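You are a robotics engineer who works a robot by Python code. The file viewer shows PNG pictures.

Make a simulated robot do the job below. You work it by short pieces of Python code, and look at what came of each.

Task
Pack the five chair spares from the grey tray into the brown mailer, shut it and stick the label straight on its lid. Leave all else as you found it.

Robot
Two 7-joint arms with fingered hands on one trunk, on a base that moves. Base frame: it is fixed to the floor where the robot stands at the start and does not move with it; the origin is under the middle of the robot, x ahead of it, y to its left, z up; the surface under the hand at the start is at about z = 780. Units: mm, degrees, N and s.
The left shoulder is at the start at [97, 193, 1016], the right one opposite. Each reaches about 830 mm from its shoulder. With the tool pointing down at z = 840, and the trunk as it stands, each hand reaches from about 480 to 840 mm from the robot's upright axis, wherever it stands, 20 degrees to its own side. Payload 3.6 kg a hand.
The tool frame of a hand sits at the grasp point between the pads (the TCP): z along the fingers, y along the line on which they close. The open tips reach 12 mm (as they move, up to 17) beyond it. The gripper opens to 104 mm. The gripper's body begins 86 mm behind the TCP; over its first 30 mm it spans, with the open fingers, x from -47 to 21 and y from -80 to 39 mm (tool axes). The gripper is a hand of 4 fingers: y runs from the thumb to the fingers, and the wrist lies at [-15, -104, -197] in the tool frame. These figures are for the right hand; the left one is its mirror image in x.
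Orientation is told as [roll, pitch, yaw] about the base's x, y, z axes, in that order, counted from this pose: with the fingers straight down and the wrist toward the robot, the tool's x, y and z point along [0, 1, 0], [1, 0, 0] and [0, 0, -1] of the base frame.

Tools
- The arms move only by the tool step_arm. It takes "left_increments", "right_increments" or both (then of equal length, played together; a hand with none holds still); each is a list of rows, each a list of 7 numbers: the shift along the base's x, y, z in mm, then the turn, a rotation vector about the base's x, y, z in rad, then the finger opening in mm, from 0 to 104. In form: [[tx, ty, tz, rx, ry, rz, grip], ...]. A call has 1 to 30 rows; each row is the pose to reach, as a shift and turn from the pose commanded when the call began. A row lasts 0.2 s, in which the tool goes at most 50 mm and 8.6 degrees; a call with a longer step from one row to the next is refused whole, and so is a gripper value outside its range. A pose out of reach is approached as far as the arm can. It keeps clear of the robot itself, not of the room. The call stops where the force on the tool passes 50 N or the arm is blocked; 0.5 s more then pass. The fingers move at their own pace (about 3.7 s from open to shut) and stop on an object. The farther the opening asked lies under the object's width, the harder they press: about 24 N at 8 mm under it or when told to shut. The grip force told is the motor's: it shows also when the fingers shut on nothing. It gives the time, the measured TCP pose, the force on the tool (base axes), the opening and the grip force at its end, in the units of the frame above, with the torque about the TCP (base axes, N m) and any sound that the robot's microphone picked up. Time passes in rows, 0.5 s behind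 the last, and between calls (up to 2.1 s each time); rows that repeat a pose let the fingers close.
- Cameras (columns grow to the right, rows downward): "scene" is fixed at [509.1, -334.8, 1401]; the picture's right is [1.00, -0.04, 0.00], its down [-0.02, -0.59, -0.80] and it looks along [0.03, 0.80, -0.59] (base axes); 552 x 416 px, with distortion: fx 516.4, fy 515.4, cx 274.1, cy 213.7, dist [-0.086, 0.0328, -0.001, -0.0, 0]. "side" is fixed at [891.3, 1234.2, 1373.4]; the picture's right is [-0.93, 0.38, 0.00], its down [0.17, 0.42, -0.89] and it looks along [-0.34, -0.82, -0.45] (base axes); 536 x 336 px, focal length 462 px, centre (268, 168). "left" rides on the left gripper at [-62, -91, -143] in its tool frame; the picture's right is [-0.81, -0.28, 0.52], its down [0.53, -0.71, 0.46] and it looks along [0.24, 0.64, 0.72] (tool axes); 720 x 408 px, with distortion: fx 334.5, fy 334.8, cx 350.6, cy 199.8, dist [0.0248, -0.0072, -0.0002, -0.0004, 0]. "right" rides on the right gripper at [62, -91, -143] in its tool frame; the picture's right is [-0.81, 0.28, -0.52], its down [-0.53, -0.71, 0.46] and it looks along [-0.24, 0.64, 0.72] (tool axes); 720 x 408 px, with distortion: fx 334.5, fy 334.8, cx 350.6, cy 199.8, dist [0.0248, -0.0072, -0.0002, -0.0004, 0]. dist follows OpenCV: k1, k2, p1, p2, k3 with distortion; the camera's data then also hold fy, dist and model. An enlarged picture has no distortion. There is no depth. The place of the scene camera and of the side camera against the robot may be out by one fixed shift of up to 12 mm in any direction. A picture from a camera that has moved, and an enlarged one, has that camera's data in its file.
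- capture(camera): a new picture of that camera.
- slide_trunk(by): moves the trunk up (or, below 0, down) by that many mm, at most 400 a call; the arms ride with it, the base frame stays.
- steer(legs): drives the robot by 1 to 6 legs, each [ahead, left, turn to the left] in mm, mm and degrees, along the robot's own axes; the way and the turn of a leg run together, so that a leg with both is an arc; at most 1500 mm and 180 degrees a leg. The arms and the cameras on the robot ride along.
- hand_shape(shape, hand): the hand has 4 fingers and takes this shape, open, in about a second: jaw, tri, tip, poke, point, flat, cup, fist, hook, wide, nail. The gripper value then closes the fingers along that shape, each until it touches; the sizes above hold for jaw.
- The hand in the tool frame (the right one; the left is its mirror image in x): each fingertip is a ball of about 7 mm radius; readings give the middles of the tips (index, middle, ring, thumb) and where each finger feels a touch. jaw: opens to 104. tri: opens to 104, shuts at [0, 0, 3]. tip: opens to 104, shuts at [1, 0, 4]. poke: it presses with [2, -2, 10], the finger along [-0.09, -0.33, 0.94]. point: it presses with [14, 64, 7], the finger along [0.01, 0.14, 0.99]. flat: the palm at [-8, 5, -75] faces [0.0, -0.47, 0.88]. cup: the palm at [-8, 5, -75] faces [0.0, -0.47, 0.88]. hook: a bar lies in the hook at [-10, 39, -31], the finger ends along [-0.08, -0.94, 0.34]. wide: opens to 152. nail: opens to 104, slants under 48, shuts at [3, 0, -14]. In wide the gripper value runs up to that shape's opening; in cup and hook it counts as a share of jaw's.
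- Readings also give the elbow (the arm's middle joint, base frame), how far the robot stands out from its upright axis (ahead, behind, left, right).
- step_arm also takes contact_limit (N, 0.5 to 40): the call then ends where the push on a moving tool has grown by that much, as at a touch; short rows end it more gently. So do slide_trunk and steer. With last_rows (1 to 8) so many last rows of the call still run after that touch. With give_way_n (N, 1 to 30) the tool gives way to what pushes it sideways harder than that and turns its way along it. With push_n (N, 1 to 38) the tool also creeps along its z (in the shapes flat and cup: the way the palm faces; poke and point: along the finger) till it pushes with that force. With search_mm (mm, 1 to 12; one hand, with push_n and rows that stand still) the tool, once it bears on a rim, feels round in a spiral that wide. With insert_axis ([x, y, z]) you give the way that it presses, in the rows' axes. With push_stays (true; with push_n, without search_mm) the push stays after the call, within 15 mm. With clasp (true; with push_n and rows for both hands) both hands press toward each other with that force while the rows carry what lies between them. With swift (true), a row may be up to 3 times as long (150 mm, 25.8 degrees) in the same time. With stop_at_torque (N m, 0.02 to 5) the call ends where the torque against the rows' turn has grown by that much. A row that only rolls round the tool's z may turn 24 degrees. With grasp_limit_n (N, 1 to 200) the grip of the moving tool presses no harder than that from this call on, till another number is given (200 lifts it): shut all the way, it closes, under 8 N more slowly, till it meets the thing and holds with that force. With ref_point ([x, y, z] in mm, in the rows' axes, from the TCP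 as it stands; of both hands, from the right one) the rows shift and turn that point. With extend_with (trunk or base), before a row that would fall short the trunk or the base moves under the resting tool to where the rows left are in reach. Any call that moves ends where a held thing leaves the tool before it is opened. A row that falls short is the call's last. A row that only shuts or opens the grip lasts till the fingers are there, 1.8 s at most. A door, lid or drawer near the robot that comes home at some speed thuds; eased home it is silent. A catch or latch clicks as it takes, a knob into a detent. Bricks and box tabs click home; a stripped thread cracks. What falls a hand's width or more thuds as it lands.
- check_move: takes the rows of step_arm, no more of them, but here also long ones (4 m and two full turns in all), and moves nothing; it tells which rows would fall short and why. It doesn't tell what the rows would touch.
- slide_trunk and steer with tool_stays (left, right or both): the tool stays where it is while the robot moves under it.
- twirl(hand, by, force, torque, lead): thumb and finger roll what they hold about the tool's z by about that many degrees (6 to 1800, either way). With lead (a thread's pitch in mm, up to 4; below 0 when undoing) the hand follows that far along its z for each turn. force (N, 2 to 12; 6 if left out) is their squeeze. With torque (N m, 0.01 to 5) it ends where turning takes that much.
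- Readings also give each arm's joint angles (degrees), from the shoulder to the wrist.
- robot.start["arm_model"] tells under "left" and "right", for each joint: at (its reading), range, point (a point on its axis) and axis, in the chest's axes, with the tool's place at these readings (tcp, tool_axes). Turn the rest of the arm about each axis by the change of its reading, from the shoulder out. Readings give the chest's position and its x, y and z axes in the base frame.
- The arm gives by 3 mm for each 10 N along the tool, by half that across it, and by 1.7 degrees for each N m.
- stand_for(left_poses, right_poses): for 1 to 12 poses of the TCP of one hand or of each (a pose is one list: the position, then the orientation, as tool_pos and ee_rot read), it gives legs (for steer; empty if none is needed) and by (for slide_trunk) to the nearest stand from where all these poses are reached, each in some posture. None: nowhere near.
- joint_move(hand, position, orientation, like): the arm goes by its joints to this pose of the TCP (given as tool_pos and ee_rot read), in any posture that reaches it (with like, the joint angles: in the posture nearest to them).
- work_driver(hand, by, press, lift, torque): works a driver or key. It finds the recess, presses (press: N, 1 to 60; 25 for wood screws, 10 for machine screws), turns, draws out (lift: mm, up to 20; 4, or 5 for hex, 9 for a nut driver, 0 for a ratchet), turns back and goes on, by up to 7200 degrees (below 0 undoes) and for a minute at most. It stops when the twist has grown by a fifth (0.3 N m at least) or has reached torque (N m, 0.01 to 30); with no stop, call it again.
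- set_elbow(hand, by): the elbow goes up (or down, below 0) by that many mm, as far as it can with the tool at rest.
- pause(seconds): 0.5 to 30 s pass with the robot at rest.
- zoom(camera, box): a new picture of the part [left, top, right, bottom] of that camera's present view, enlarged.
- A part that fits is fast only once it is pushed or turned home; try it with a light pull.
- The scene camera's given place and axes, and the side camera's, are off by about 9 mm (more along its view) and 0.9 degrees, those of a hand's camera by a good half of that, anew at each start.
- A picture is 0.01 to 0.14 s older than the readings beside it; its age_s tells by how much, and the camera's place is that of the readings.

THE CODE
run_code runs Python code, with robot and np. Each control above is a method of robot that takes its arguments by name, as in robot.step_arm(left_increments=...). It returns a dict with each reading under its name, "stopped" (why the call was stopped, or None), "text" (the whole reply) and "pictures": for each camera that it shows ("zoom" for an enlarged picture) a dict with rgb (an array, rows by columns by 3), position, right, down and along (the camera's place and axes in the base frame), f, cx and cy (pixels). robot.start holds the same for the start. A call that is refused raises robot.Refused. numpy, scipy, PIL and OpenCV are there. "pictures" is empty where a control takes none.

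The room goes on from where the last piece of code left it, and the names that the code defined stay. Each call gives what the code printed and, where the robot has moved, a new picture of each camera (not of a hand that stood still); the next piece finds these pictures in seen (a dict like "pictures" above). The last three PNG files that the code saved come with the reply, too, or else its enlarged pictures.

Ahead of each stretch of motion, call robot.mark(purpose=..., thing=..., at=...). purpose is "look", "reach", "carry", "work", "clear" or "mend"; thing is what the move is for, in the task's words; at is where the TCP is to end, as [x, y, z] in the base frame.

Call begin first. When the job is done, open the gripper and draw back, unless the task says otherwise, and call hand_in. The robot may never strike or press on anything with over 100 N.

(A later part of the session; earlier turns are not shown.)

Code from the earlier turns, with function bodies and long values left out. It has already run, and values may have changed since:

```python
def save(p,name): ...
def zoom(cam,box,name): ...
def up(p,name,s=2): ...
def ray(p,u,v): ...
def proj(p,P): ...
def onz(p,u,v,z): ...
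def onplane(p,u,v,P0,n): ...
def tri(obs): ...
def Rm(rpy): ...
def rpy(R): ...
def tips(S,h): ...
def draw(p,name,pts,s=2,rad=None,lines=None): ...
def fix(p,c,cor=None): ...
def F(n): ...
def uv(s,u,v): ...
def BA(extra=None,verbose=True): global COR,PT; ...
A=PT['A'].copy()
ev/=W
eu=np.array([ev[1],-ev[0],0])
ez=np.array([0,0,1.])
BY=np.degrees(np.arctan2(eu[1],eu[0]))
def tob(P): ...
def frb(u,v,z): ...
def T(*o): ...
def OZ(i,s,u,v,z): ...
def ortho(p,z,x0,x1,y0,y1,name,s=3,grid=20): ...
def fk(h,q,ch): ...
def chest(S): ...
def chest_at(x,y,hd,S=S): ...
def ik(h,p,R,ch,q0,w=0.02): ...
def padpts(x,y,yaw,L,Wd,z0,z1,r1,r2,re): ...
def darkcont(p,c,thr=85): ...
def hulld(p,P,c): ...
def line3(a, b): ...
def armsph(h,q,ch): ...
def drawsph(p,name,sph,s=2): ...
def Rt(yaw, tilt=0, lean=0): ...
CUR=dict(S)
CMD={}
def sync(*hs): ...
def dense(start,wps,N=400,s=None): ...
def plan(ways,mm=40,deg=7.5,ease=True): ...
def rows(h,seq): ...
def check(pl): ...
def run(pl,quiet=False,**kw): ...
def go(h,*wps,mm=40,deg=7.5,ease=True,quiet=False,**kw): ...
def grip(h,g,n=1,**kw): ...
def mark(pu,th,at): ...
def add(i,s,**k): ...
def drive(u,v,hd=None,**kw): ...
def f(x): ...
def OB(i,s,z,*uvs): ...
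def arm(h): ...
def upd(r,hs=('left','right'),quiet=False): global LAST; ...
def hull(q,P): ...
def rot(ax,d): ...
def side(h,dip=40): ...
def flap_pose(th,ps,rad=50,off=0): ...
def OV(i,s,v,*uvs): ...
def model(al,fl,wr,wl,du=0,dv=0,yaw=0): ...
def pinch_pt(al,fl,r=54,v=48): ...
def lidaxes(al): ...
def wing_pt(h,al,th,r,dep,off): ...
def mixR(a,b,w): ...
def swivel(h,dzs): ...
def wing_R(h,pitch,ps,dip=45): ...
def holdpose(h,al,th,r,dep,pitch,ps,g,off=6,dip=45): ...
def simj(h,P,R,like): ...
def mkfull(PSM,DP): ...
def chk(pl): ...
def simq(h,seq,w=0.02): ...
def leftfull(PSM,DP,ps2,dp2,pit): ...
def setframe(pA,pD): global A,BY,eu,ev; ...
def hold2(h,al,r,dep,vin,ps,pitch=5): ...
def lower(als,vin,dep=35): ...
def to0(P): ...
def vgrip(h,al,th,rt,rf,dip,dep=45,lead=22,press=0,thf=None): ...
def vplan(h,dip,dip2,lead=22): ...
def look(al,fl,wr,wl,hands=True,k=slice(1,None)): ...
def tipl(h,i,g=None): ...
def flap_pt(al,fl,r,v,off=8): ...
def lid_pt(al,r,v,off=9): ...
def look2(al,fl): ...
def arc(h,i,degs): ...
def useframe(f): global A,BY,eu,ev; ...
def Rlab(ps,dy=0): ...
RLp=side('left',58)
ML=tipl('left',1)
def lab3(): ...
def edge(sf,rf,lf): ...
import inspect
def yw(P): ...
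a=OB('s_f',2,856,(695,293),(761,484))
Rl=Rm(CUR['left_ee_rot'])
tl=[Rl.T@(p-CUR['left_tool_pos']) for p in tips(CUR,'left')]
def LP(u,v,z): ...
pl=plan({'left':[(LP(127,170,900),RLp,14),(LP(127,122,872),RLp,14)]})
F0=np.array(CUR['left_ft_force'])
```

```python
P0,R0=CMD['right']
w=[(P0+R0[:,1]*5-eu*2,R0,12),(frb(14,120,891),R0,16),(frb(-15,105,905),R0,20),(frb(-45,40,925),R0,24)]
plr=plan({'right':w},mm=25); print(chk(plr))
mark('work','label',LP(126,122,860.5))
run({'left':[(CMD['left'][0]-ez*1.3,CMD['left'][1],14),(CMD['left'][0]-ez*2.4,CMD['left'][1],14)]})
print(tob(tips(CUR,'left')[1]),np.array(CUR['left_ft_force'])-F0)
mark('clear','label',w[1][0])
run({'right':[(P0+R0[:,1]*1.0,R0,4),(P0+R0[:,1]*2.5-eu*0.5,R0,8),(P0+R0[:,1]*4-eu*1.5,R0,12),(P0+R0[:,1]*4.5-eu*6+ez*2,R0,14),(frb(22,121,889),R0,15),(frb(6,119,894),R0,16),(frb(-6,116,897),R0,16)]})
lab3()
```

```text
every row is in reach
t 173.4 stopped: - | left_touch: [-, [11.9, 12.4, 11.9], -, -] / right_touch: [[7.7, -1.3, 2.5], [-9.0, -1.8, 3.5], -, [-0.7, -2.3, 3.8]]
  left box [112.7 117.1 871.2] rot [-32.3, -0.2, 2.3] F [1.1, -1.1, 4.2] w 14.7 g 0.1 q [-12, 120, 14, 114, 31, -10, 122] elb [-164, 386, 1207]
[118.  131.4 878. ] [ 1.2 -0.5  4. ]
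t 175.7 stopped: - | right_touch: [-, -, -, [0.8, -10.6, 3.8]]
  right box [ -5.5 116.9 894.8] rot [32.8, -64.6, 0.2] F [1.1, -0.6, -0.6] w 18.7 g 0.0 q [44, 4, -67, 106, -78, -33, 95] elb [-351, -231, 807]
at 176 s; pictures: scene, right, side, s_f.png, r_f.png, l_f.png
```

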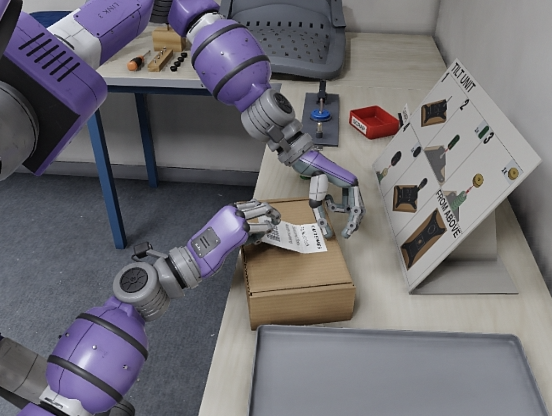

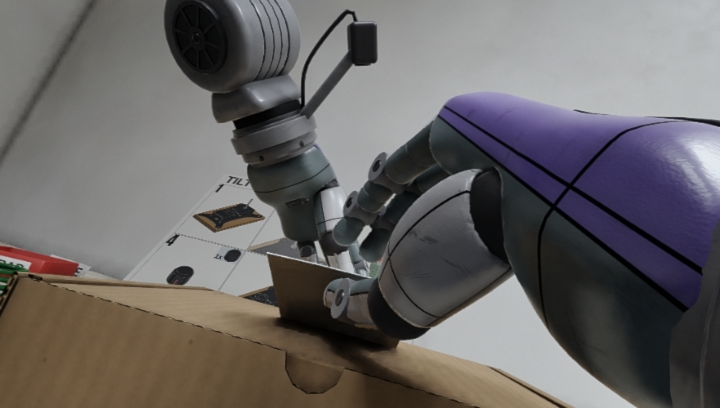

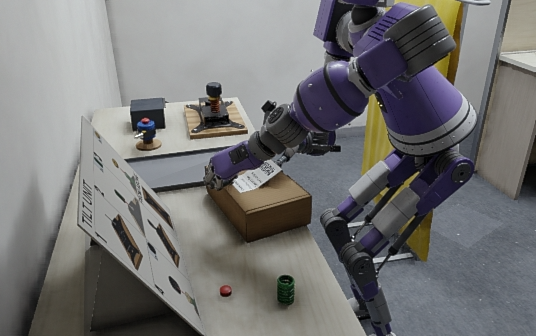

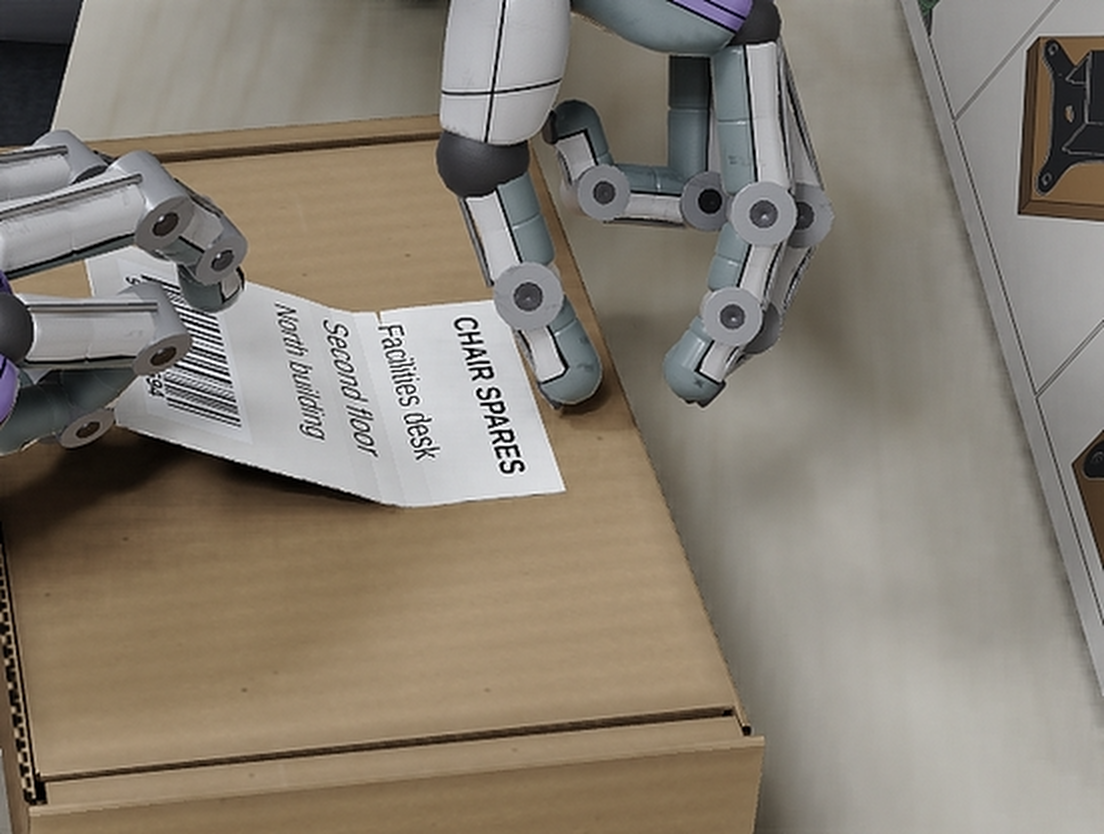

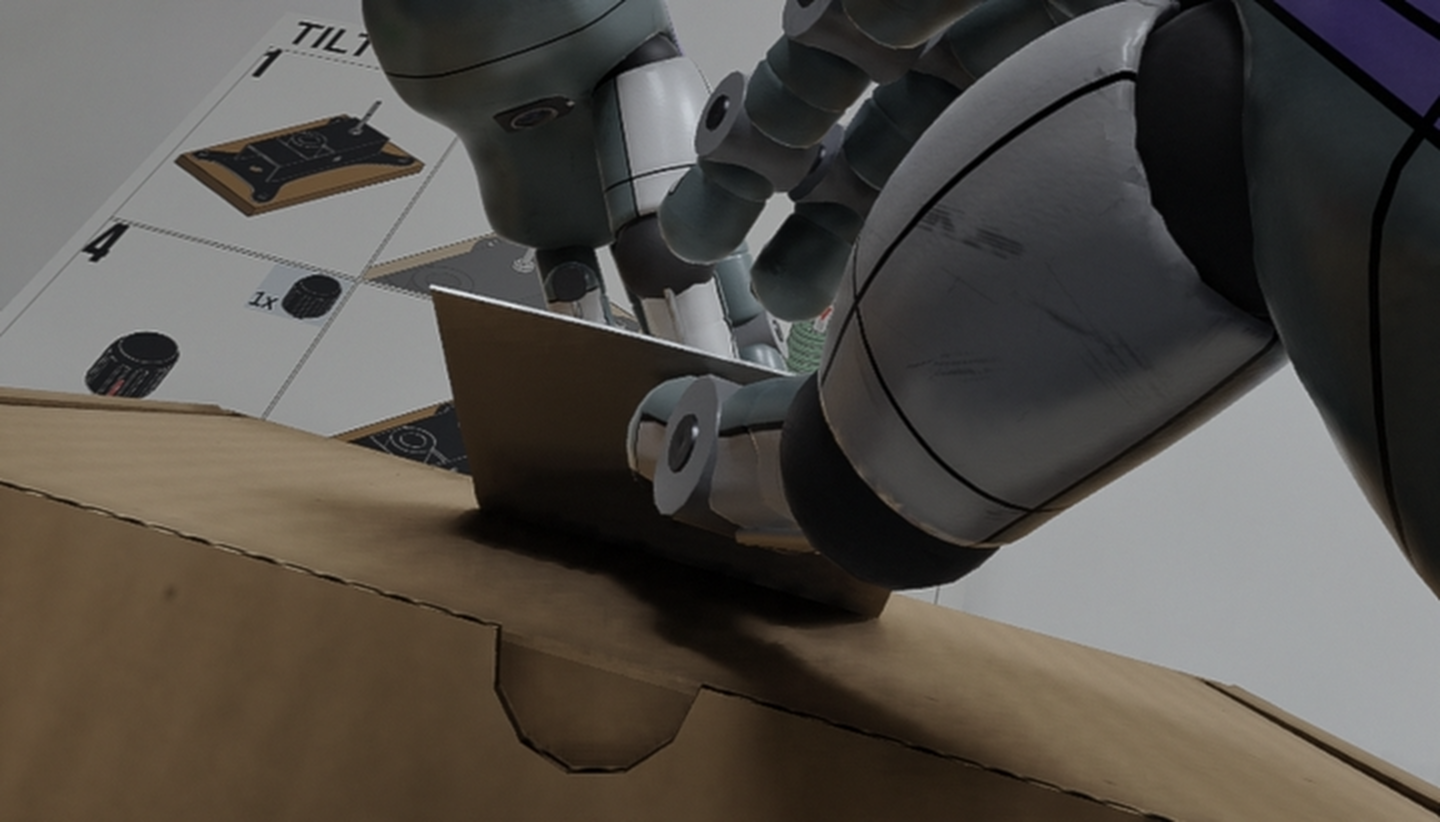

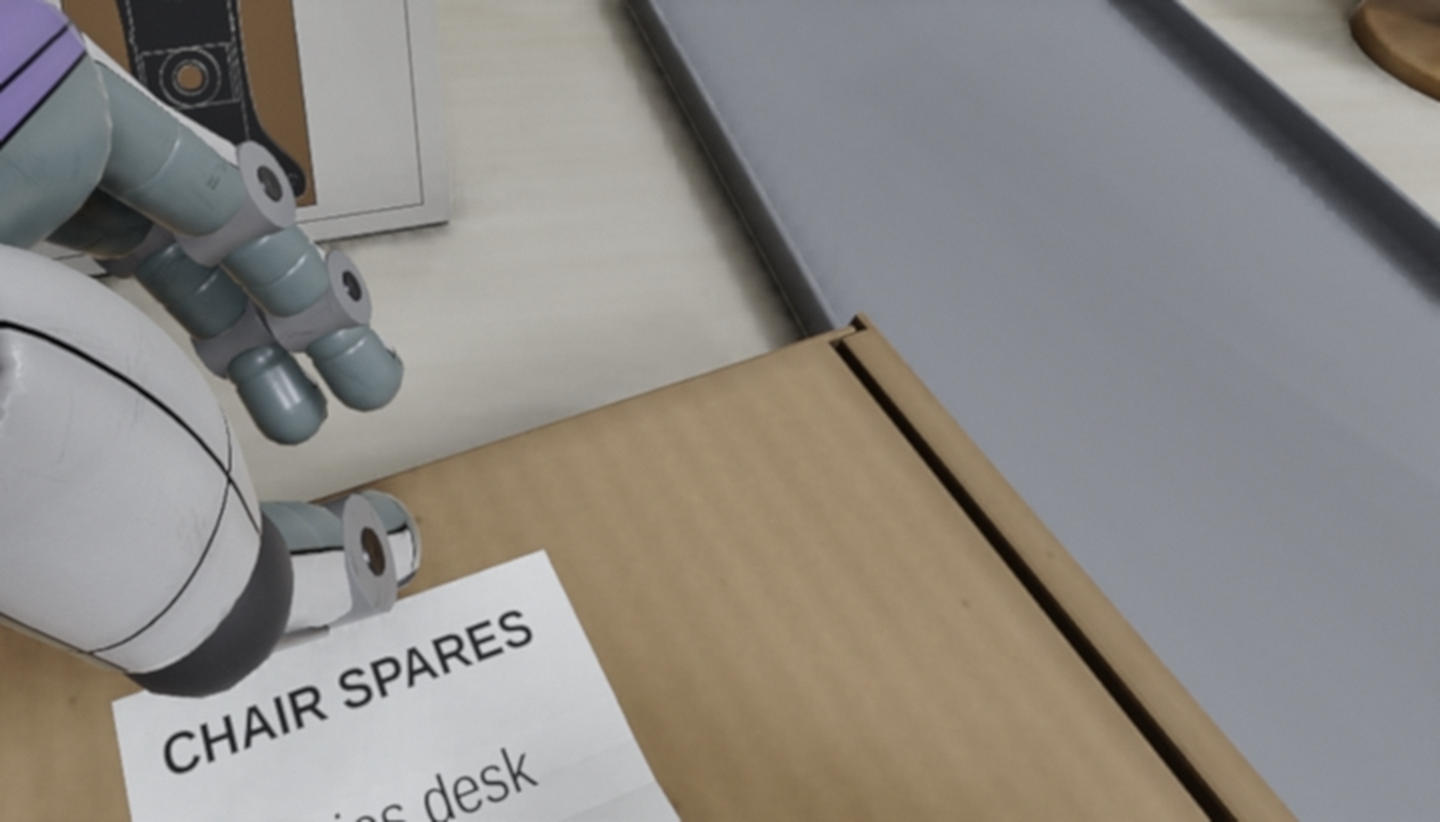

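```python
print(CUR['text'])
print('label',OB('s_f',2,856,(566,491),(400,507),(495,300),(380,311)))
print('lid',OB('s_f',2,856,(40,776),(728,707),(733,705),(535,152)))
print(T(('s_f',2,566,491),('l_f',2,544,550))[1:])
print('l',OB('l_f',2,856,(112,703),(544,550),(320,498),(825,335)))
zoom('scene',[215,180,385,345],'s_g'); draw(F('s_g'),'s_g',[],s=2)
zoom('side',[195,150,345,260],'d_g'); draw(F('d_g'),'d_g',[],s=2)
zoom('scene',[255,205,340,265],'s_h'); draw(F('s_h'),'s_h',[],s=2)
```

```text
t: 175.7
left_tool_pos: [644.9, 348.0, 870.3]
left_ee_rot: [-32.2, -0.1, 2.4]
left_ft_force: [0.7, -0.1, 1.1]
left_moment: [0.02, 0.0, -0.02]
left_gripper_width: 15.0
left_grasp_force: 0.1
left_shape: tri
left_fingertips: [[-9.6, 14.1, 4.2], [7.5, 15.9, 4.9], [24.9, -6.5, -54.9], [0.1, -15.4, 2.5]]
left_joint angles: [-12.2, 119.6, 13.5, 114.4, 31.0, -10.4, 121.5]
left_elbow: [357.9, 600.4, 1205.7]
right_tool_pos: [529.3, 340.4, 894.8]
right_ee_rot: [32.8, -64.6, 0.2]
right_ft_force: [1.1, -0.6, -0.6]
right_moment: [0.01, -0.02, 0.03]
right_gripper_width: 18.7
right_grasp_force: 0.0
right_shape: tri
right_fingertips: [[9.0, 15.2, 4.5], [-8.7, 15.7, 3.9], [-25.7, -7.2, -55.8], [1.0, -17.7, 3.3]]
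right_touch: [-, -, -, [0.8, -10.6, 3.8]]
right_joint angles: [44.1, 3.6, -67.2, 106.4, -77.6, -33.3, 94.7]
right_elbow: [200.3, -23.2, 807.4]
right joints allow a turn about the tool's z of: [40.0, -170.0]
trunk travel left (down, up): [-345.0, 191.0]
robot x, y, heading: [77.4, 185.3, -9.2]
stands out: [587.0, 275.0, 538.0, 260.0]
chest position: [136.6, 172.4, 1122.4]
chest axes: [[0.8378, -0.1357, -0.5289], [0.1599, 0.9871, 0.0], [0.5221, -0.0845, 0.8487]]
label [[ 91.1  85.7 856. ]
 [ 51.1  84.  856. ]
 [ 86.7 161.8 856. ]
 [ 57.  160.3 856. ]]
lid [[-39.1   3.4 856. ]
 [113.4   9.3 856. ]
 [114.6   9.8 856. ]
 [108.3 226.1 856. ]]
(array([ 91.4,  86.8, 855.1]), array([0., 0.]))
l [[ 88.1 163.3 856. ]
 [ 91.1  87.1 856. ]
 [112.1 122.2 856. ]
 [116.3  12.8 856. ]]
at 176 s; pictures: s_g.png, d_g.png, s_h.png
```

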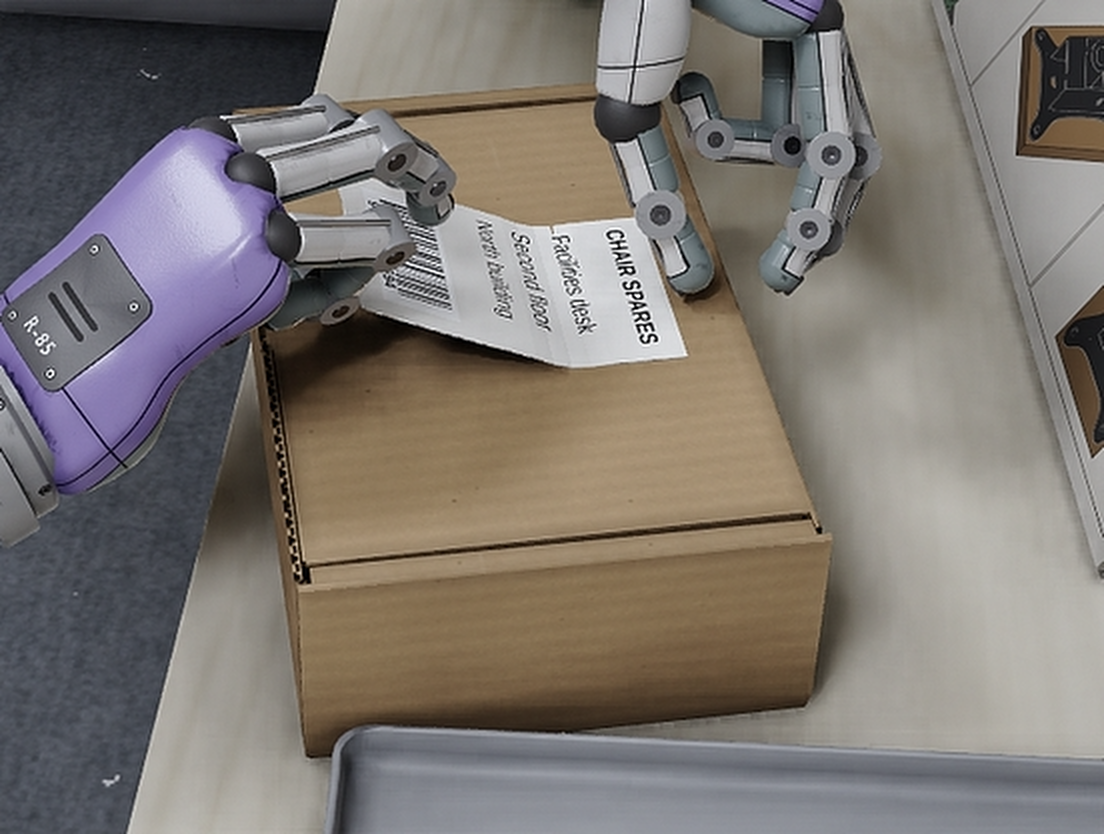

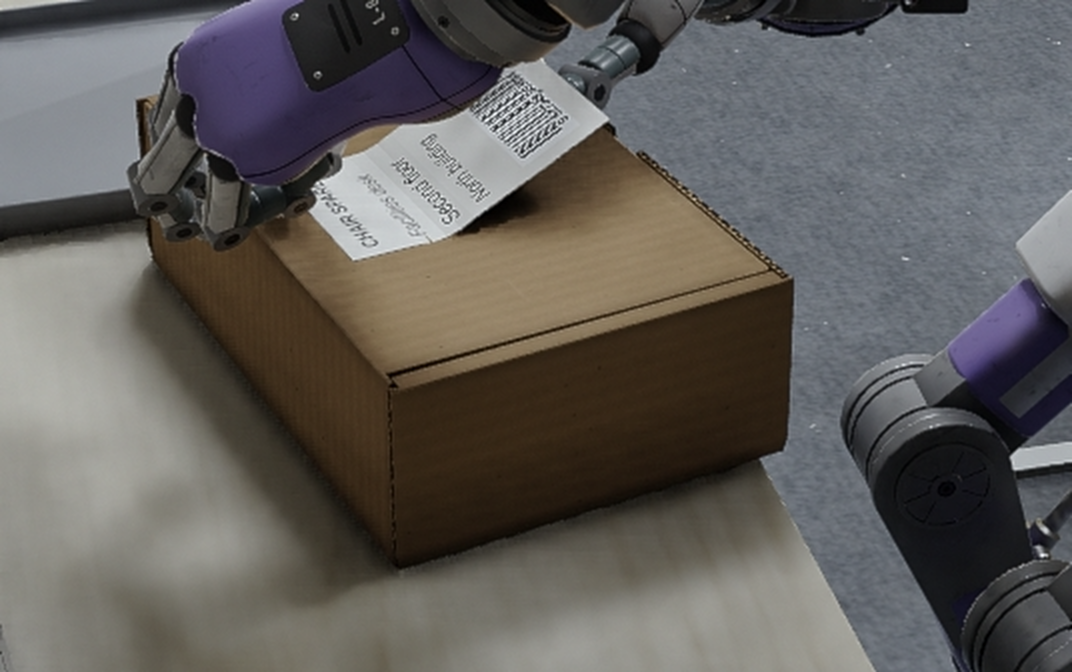

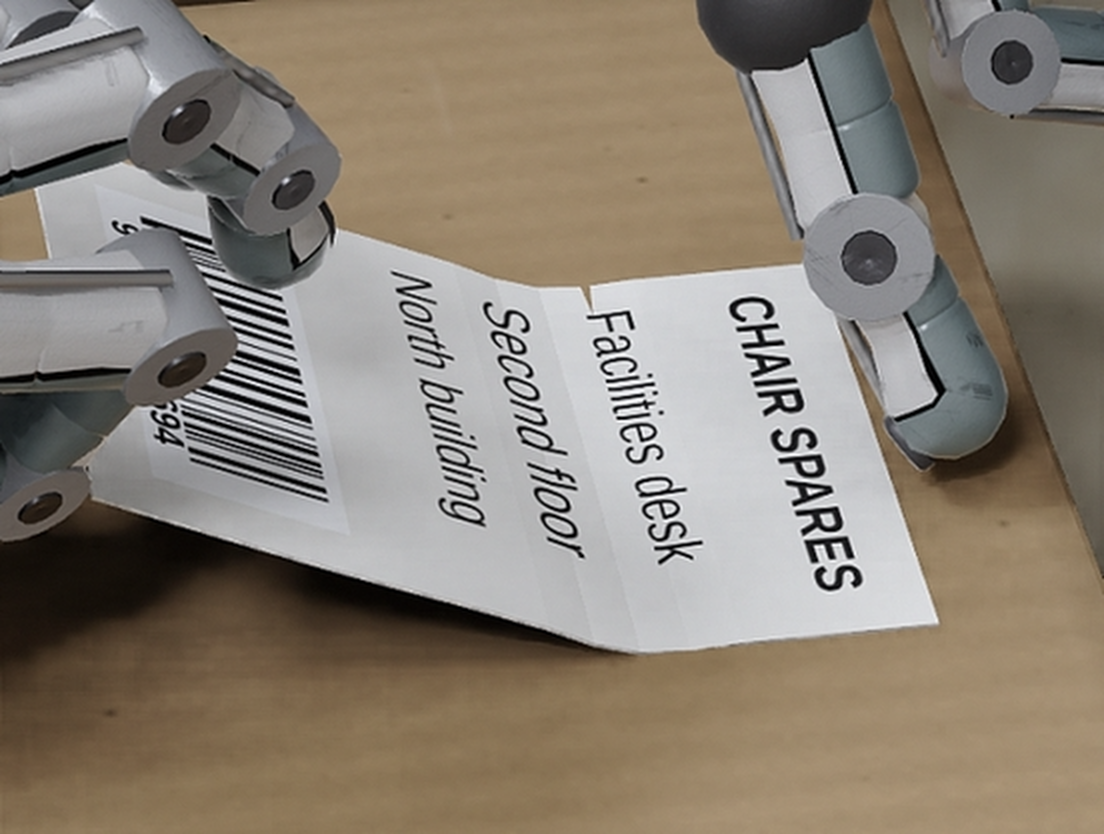

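```python
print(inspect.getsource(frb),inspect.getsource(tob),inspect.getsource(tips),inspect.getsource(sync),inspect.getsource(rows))
th_old=tob(np.array([573.9,346.4,876.8])+Rm([33.1,-64.7,0.1])@np.array([-0.1,-1.4,1.8])); print('thumb contact before',th_old)
OLD=(A.copy(),eu.copy(),ev.copy(),BY)
c=frb(-39.1,3.4,0); BY=BY+2.43
eu=rot(ez,2.43)@eu; ev=rot(ez,2.43)@ev
A=A+(c-frb(4.4,7.6,0))
print(BY,tob(c))
print('thumb contact now',tob(np.array(CUR['right_tool_pos'])+Rm(CUR['right_ee_rot'])@np.array([0.8,-10.6,3.8])))
print('label',OB('s_f',2,856,(566,491),(495,300)),OB('l_f',2,856,(112,703),(544,550),(320,498),(825,335)))
print('left tips',[tob(p) for p in tips(CUR,'left')], tob(CMD['left'][0]),tob(CUR['left_tool_pos']))
for dip in (90,82,75):
    Rv=side('left',dip)
    pl=plan({'left':[(frb(158,116,884),mixR(RLp,Rv,.4),6),(frb(146,122,878),Rv,0),(frb(146,122,866),Rv,0),(frb(85,98,866),Rv,0),(frb(35,98,866),Rv,0),(frb(35,150,866),Rv,0)]}); print(dip,chk(pl))
print([ (j['range']) for j in robot.start['arm_model']['left']['joints']] if 'joints' in robot.start['arm_model']['left'] else robot.start['arm_model']['left'].keys())
```

```text
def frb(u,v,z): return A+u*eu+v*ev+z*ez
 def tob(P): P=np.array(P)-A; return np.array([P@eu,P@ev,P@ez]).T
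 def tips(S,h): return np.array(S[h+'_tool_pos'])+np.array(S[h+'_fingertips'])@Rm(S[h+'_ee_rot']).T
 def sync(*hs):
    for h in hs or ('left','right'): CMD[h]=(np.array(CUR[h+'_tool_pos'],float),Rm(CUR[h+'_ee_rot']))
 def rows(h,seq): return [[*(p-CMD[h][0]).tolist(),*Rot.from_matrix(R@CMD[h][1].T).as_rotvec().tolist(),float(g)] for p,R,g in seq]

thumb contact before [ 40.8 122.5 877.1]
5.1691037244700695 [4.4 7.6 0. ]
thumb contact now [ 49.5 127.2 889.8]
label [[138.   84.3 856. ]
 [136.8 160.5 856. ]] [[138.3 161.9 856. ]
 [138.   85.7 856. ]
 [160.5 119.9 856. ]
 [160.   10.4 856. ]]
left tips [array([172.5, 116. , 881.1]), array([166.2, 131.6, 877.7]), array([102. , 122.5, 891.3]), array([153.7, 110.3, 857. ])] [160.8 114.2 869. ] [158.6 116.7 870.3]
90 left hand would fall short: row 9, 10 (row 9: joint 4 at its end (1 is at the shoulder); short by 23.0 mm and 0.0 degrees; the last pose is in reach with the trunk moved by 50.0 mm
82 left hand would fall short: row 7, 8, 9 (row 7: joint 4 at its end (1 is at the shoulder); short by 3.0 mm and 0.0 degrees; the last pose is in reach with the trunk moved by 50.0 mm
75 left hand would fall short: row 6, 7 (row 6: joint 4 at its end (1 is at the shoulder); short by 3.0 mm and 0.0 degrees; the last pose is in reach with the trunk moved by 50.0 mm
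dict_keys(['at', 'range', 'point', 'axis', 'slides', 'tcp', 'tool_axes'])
at 176 s; pictures: scene, side
```

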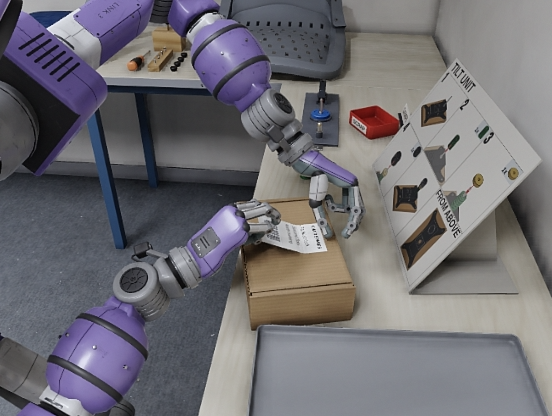

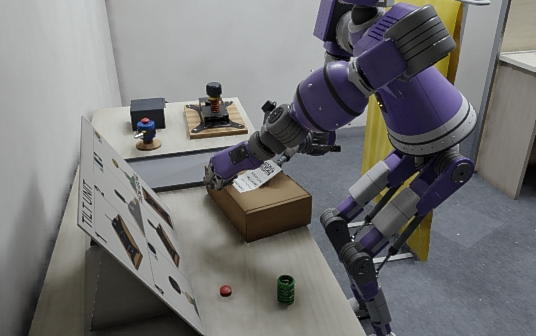

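```python
import types
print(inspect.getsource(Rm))
mine={'R0','P0','E','w','F0','j','a','d','c','H','P','off','tl','nl','h2','ht','f','th','dp','dz','pl','Rr','Rl','Rv','dip','jt'}
for n_,f_ in list(globals().items()):
    if isinstance(f_,types.FunctionType):
        s_=set(f_.__code__.co_names)
        for k_ in f_.__code__.co_consts:
            if isinstance(k_,types.CodeType): s_|=set(k_.co_names)
        if s_&mine: print(n_,s_&mine)
R0=np.array([[0,1,0],[1,0,0],[0,0,-1.]]).T
print(np.abs(Rm(CUR['right_ee_rot'])-CMD['right'][1]).max(),np.abs(Rm(CUR['left_ee_rot'])-CMD['left'][1]).max())
Ao,euo,evo,_=OLD
p=np.array([573.9,346.4,876.8])+Rm([33.1,-64.7,0.1])@np.array([-0.1,-1.4,1.8])-Ao; print('thumb contact before',p@euo,p@evo,p[2])
print('thumb contact now',tob(np.array(CUR['right_tool_pos'])+Rm(CUR['right_ee_rot'])@np.array([0.8,-10.6,3.8])),tob(CMD['right'][0]),tob(CUR['right_tool_pos']))
print('left tips',[tob(p) for p in tips(CUR,'left')])
print(robot.start['arm_model']['left']['range'])
```

```text
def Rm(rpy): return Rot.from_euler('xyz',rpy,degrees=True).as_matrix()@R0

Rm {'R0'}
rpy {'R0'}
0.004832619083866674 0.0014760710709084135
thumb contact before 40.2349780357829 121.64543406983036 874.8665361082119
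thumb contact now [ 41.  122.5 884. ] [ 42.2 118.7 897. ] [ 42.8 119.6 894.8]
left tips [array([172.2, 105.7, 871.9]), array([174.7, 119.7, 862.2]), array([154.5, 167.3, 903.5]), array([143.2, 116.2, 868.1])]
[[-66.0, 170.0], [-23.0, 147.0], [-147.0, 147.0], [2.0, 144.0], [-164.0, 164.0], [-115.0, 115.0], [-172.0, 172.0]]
at 176 s; pictures: none, as the robot has not moved
```

```python
Rv=side('left',90)
pl=plan({'left':[(frb(157,117,884),mixR(RLp,Rv,.3),8),(frb(145,121,884),mixR(RLp,Rv,.85),0),(frb(141,122,872),Rv,0)]},mm=20,deg=7.5); print(len(pl['left']),chk(pl))
mark('mend','mailer',frb(141,122,867)); run(pl); F0=np.array(CUR['left_ft_force'])
r=robot.step_arm(left_increments=[[0,0,0,0,0,0,0]]*4,push_n=15,push_stays=True); upd(r,('left',),False); print(r['text'][-400:])
lab3()
```

```text
6 every row is in reach
t 177.4 stopped: - | right_touch: [-, -, -, [0.2, -10.5, 3.5]]
  left box [140.5 122.8 871.7] rot [0.1, -0.2, 5.3] F [0.2, 0.5, 1.0] w 0.0 g 4.5 q [-9, 143, 14, 123, 50, -39, 113] elb [-71, 300, 1286]
t 178.7 stopped: - | left_touch: [[-3.9, 2.4, 7.1], -, -, -] / right_touch: [-, -, -, [-1.2, -11.7, 4.2]]
  left box [140.4 121.7 866.3] rot [-0.1, -0.5, 5.2] F [-2.15, 0.19, 10.7] w 0.0 g 3.6 q [-11, 142, 15, 123, 48, -40, 114] elb [-65, 302, 1279]
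.1, 3.6, -67.2, 106.3, -77.6, -33.3, 94.9]
right_elbow: [200.3, -23.2, 807.4]
left joints allow a turn about the tool's z of: [360.0, -110.0]
trunk travel left (down, up): [-345.0, 191.0]
robot x, y, heading: [77.4, 185.2, -9.2]
stands out: [558.0, 275.0, 453.0, 260.0]
chest position: [136.4, 171.7, 1123.1]
chest axes: [[0.8382, -0.1356, -0.5282], [0.16, 0.9871, 0.0004], [0.5214, -0.0849, 0.8491]]
at 179 s; pictures: scene, left, side, s_f.png, r_f.png, l_f.png
```

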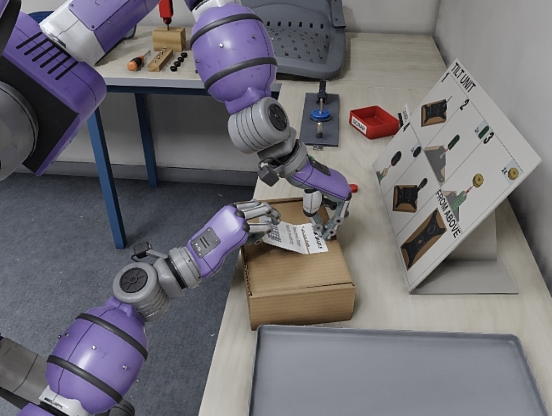

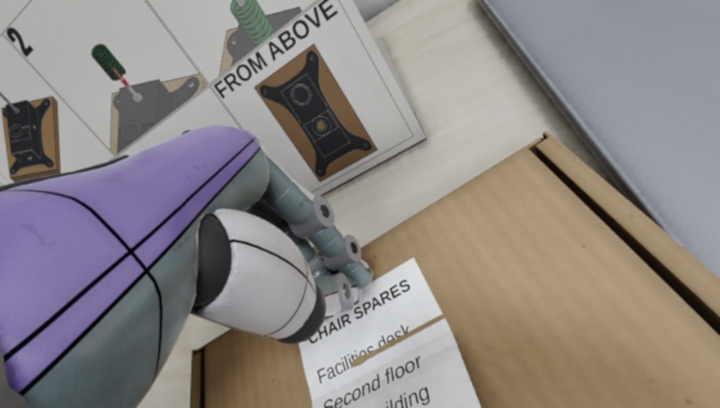

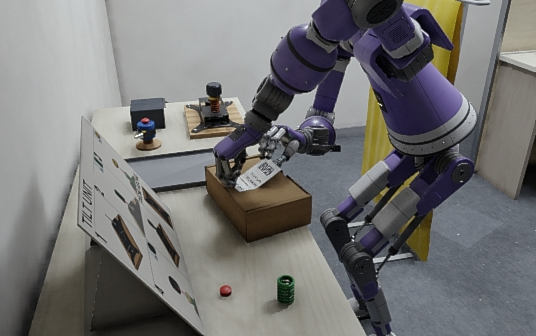

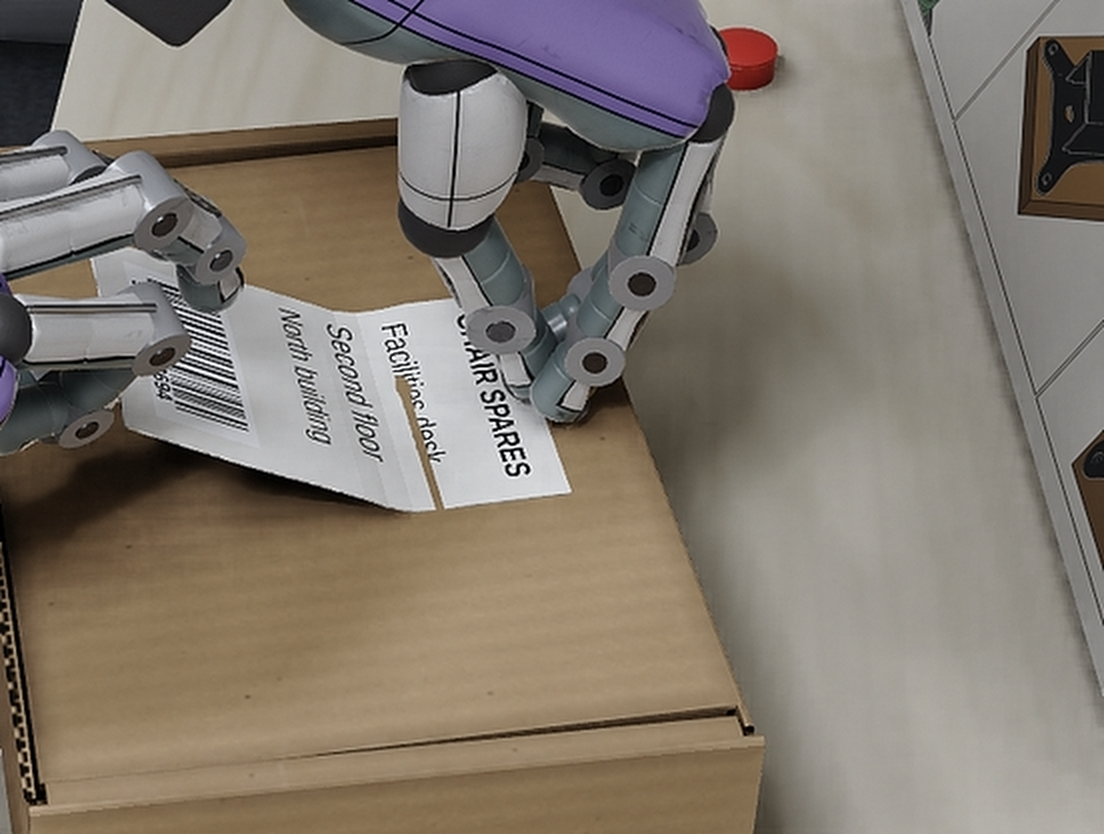

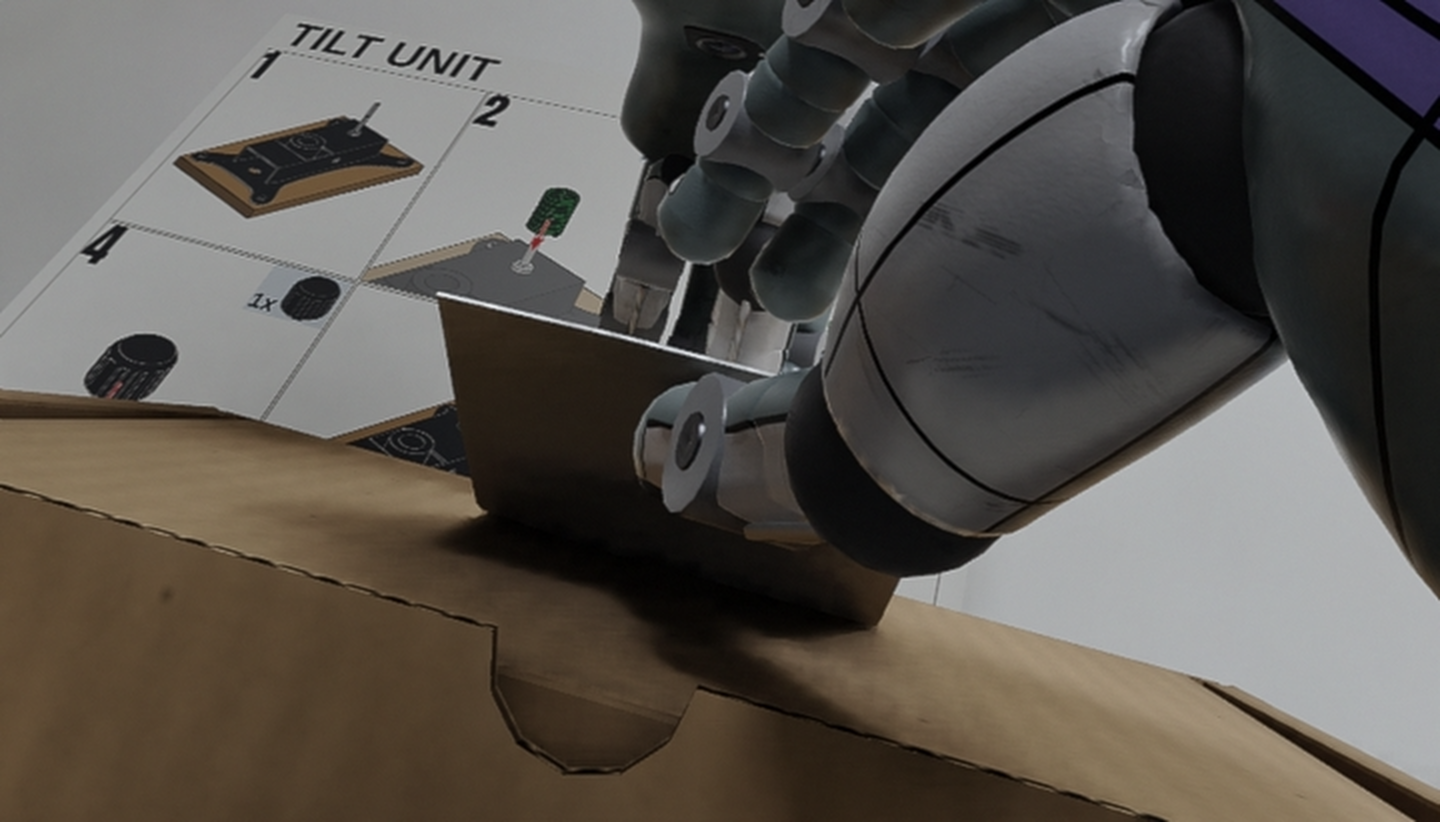

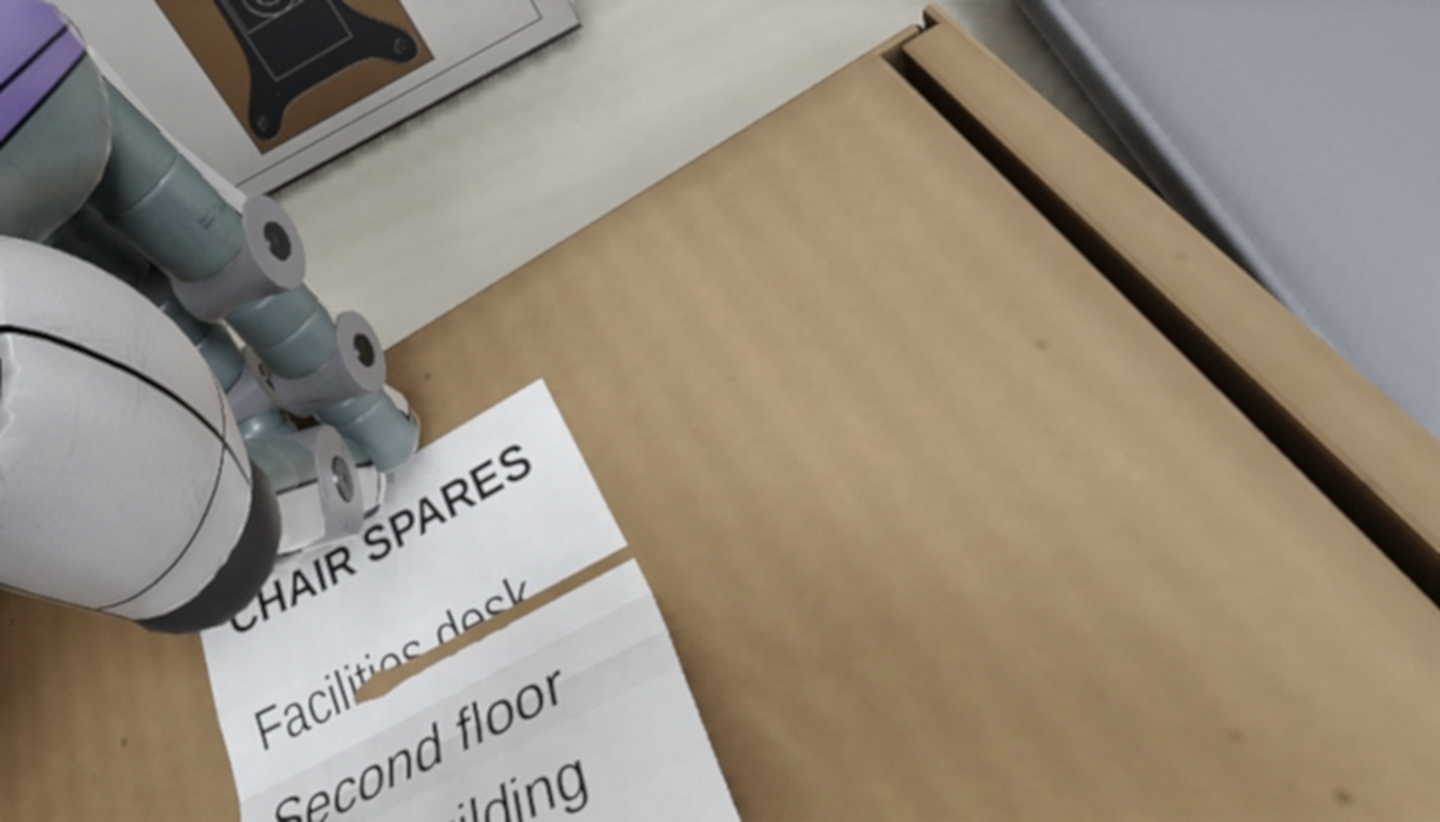

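```python
Pr,Rr_=CMD['right']
tg=Pr-eu*22-ez*3
mark('mend','label',tg)
go('right',(tg,Rr_,16),mm=4,ease=False,contact_limit=9)
print(CUR['left_ft_force'],tob(CUR['left_tool_pos'])); lab3()
```

```text
t 181.2 stopped: - | left_touch: [[-5.9, 2.1, 10.1], -, -, -] / right_touch: [-, -, -, [0.7, -11.0, 3.3]]
  right box [ 20.9 116.8 893.5] rot [33.0, -64.8, 0.1] F [-0.1, -0.3, 1.0] w 17.1 g 0.0 q [42, 6, -69, 110, -79, -35, 94] elb [-330, -222, 805]
[-0.1, 0.4, 13.8] [140.4 122.8 867.2]
at 181 s; pictures: scene, right, side, s_f.png, r_f.png, l_f.png
```

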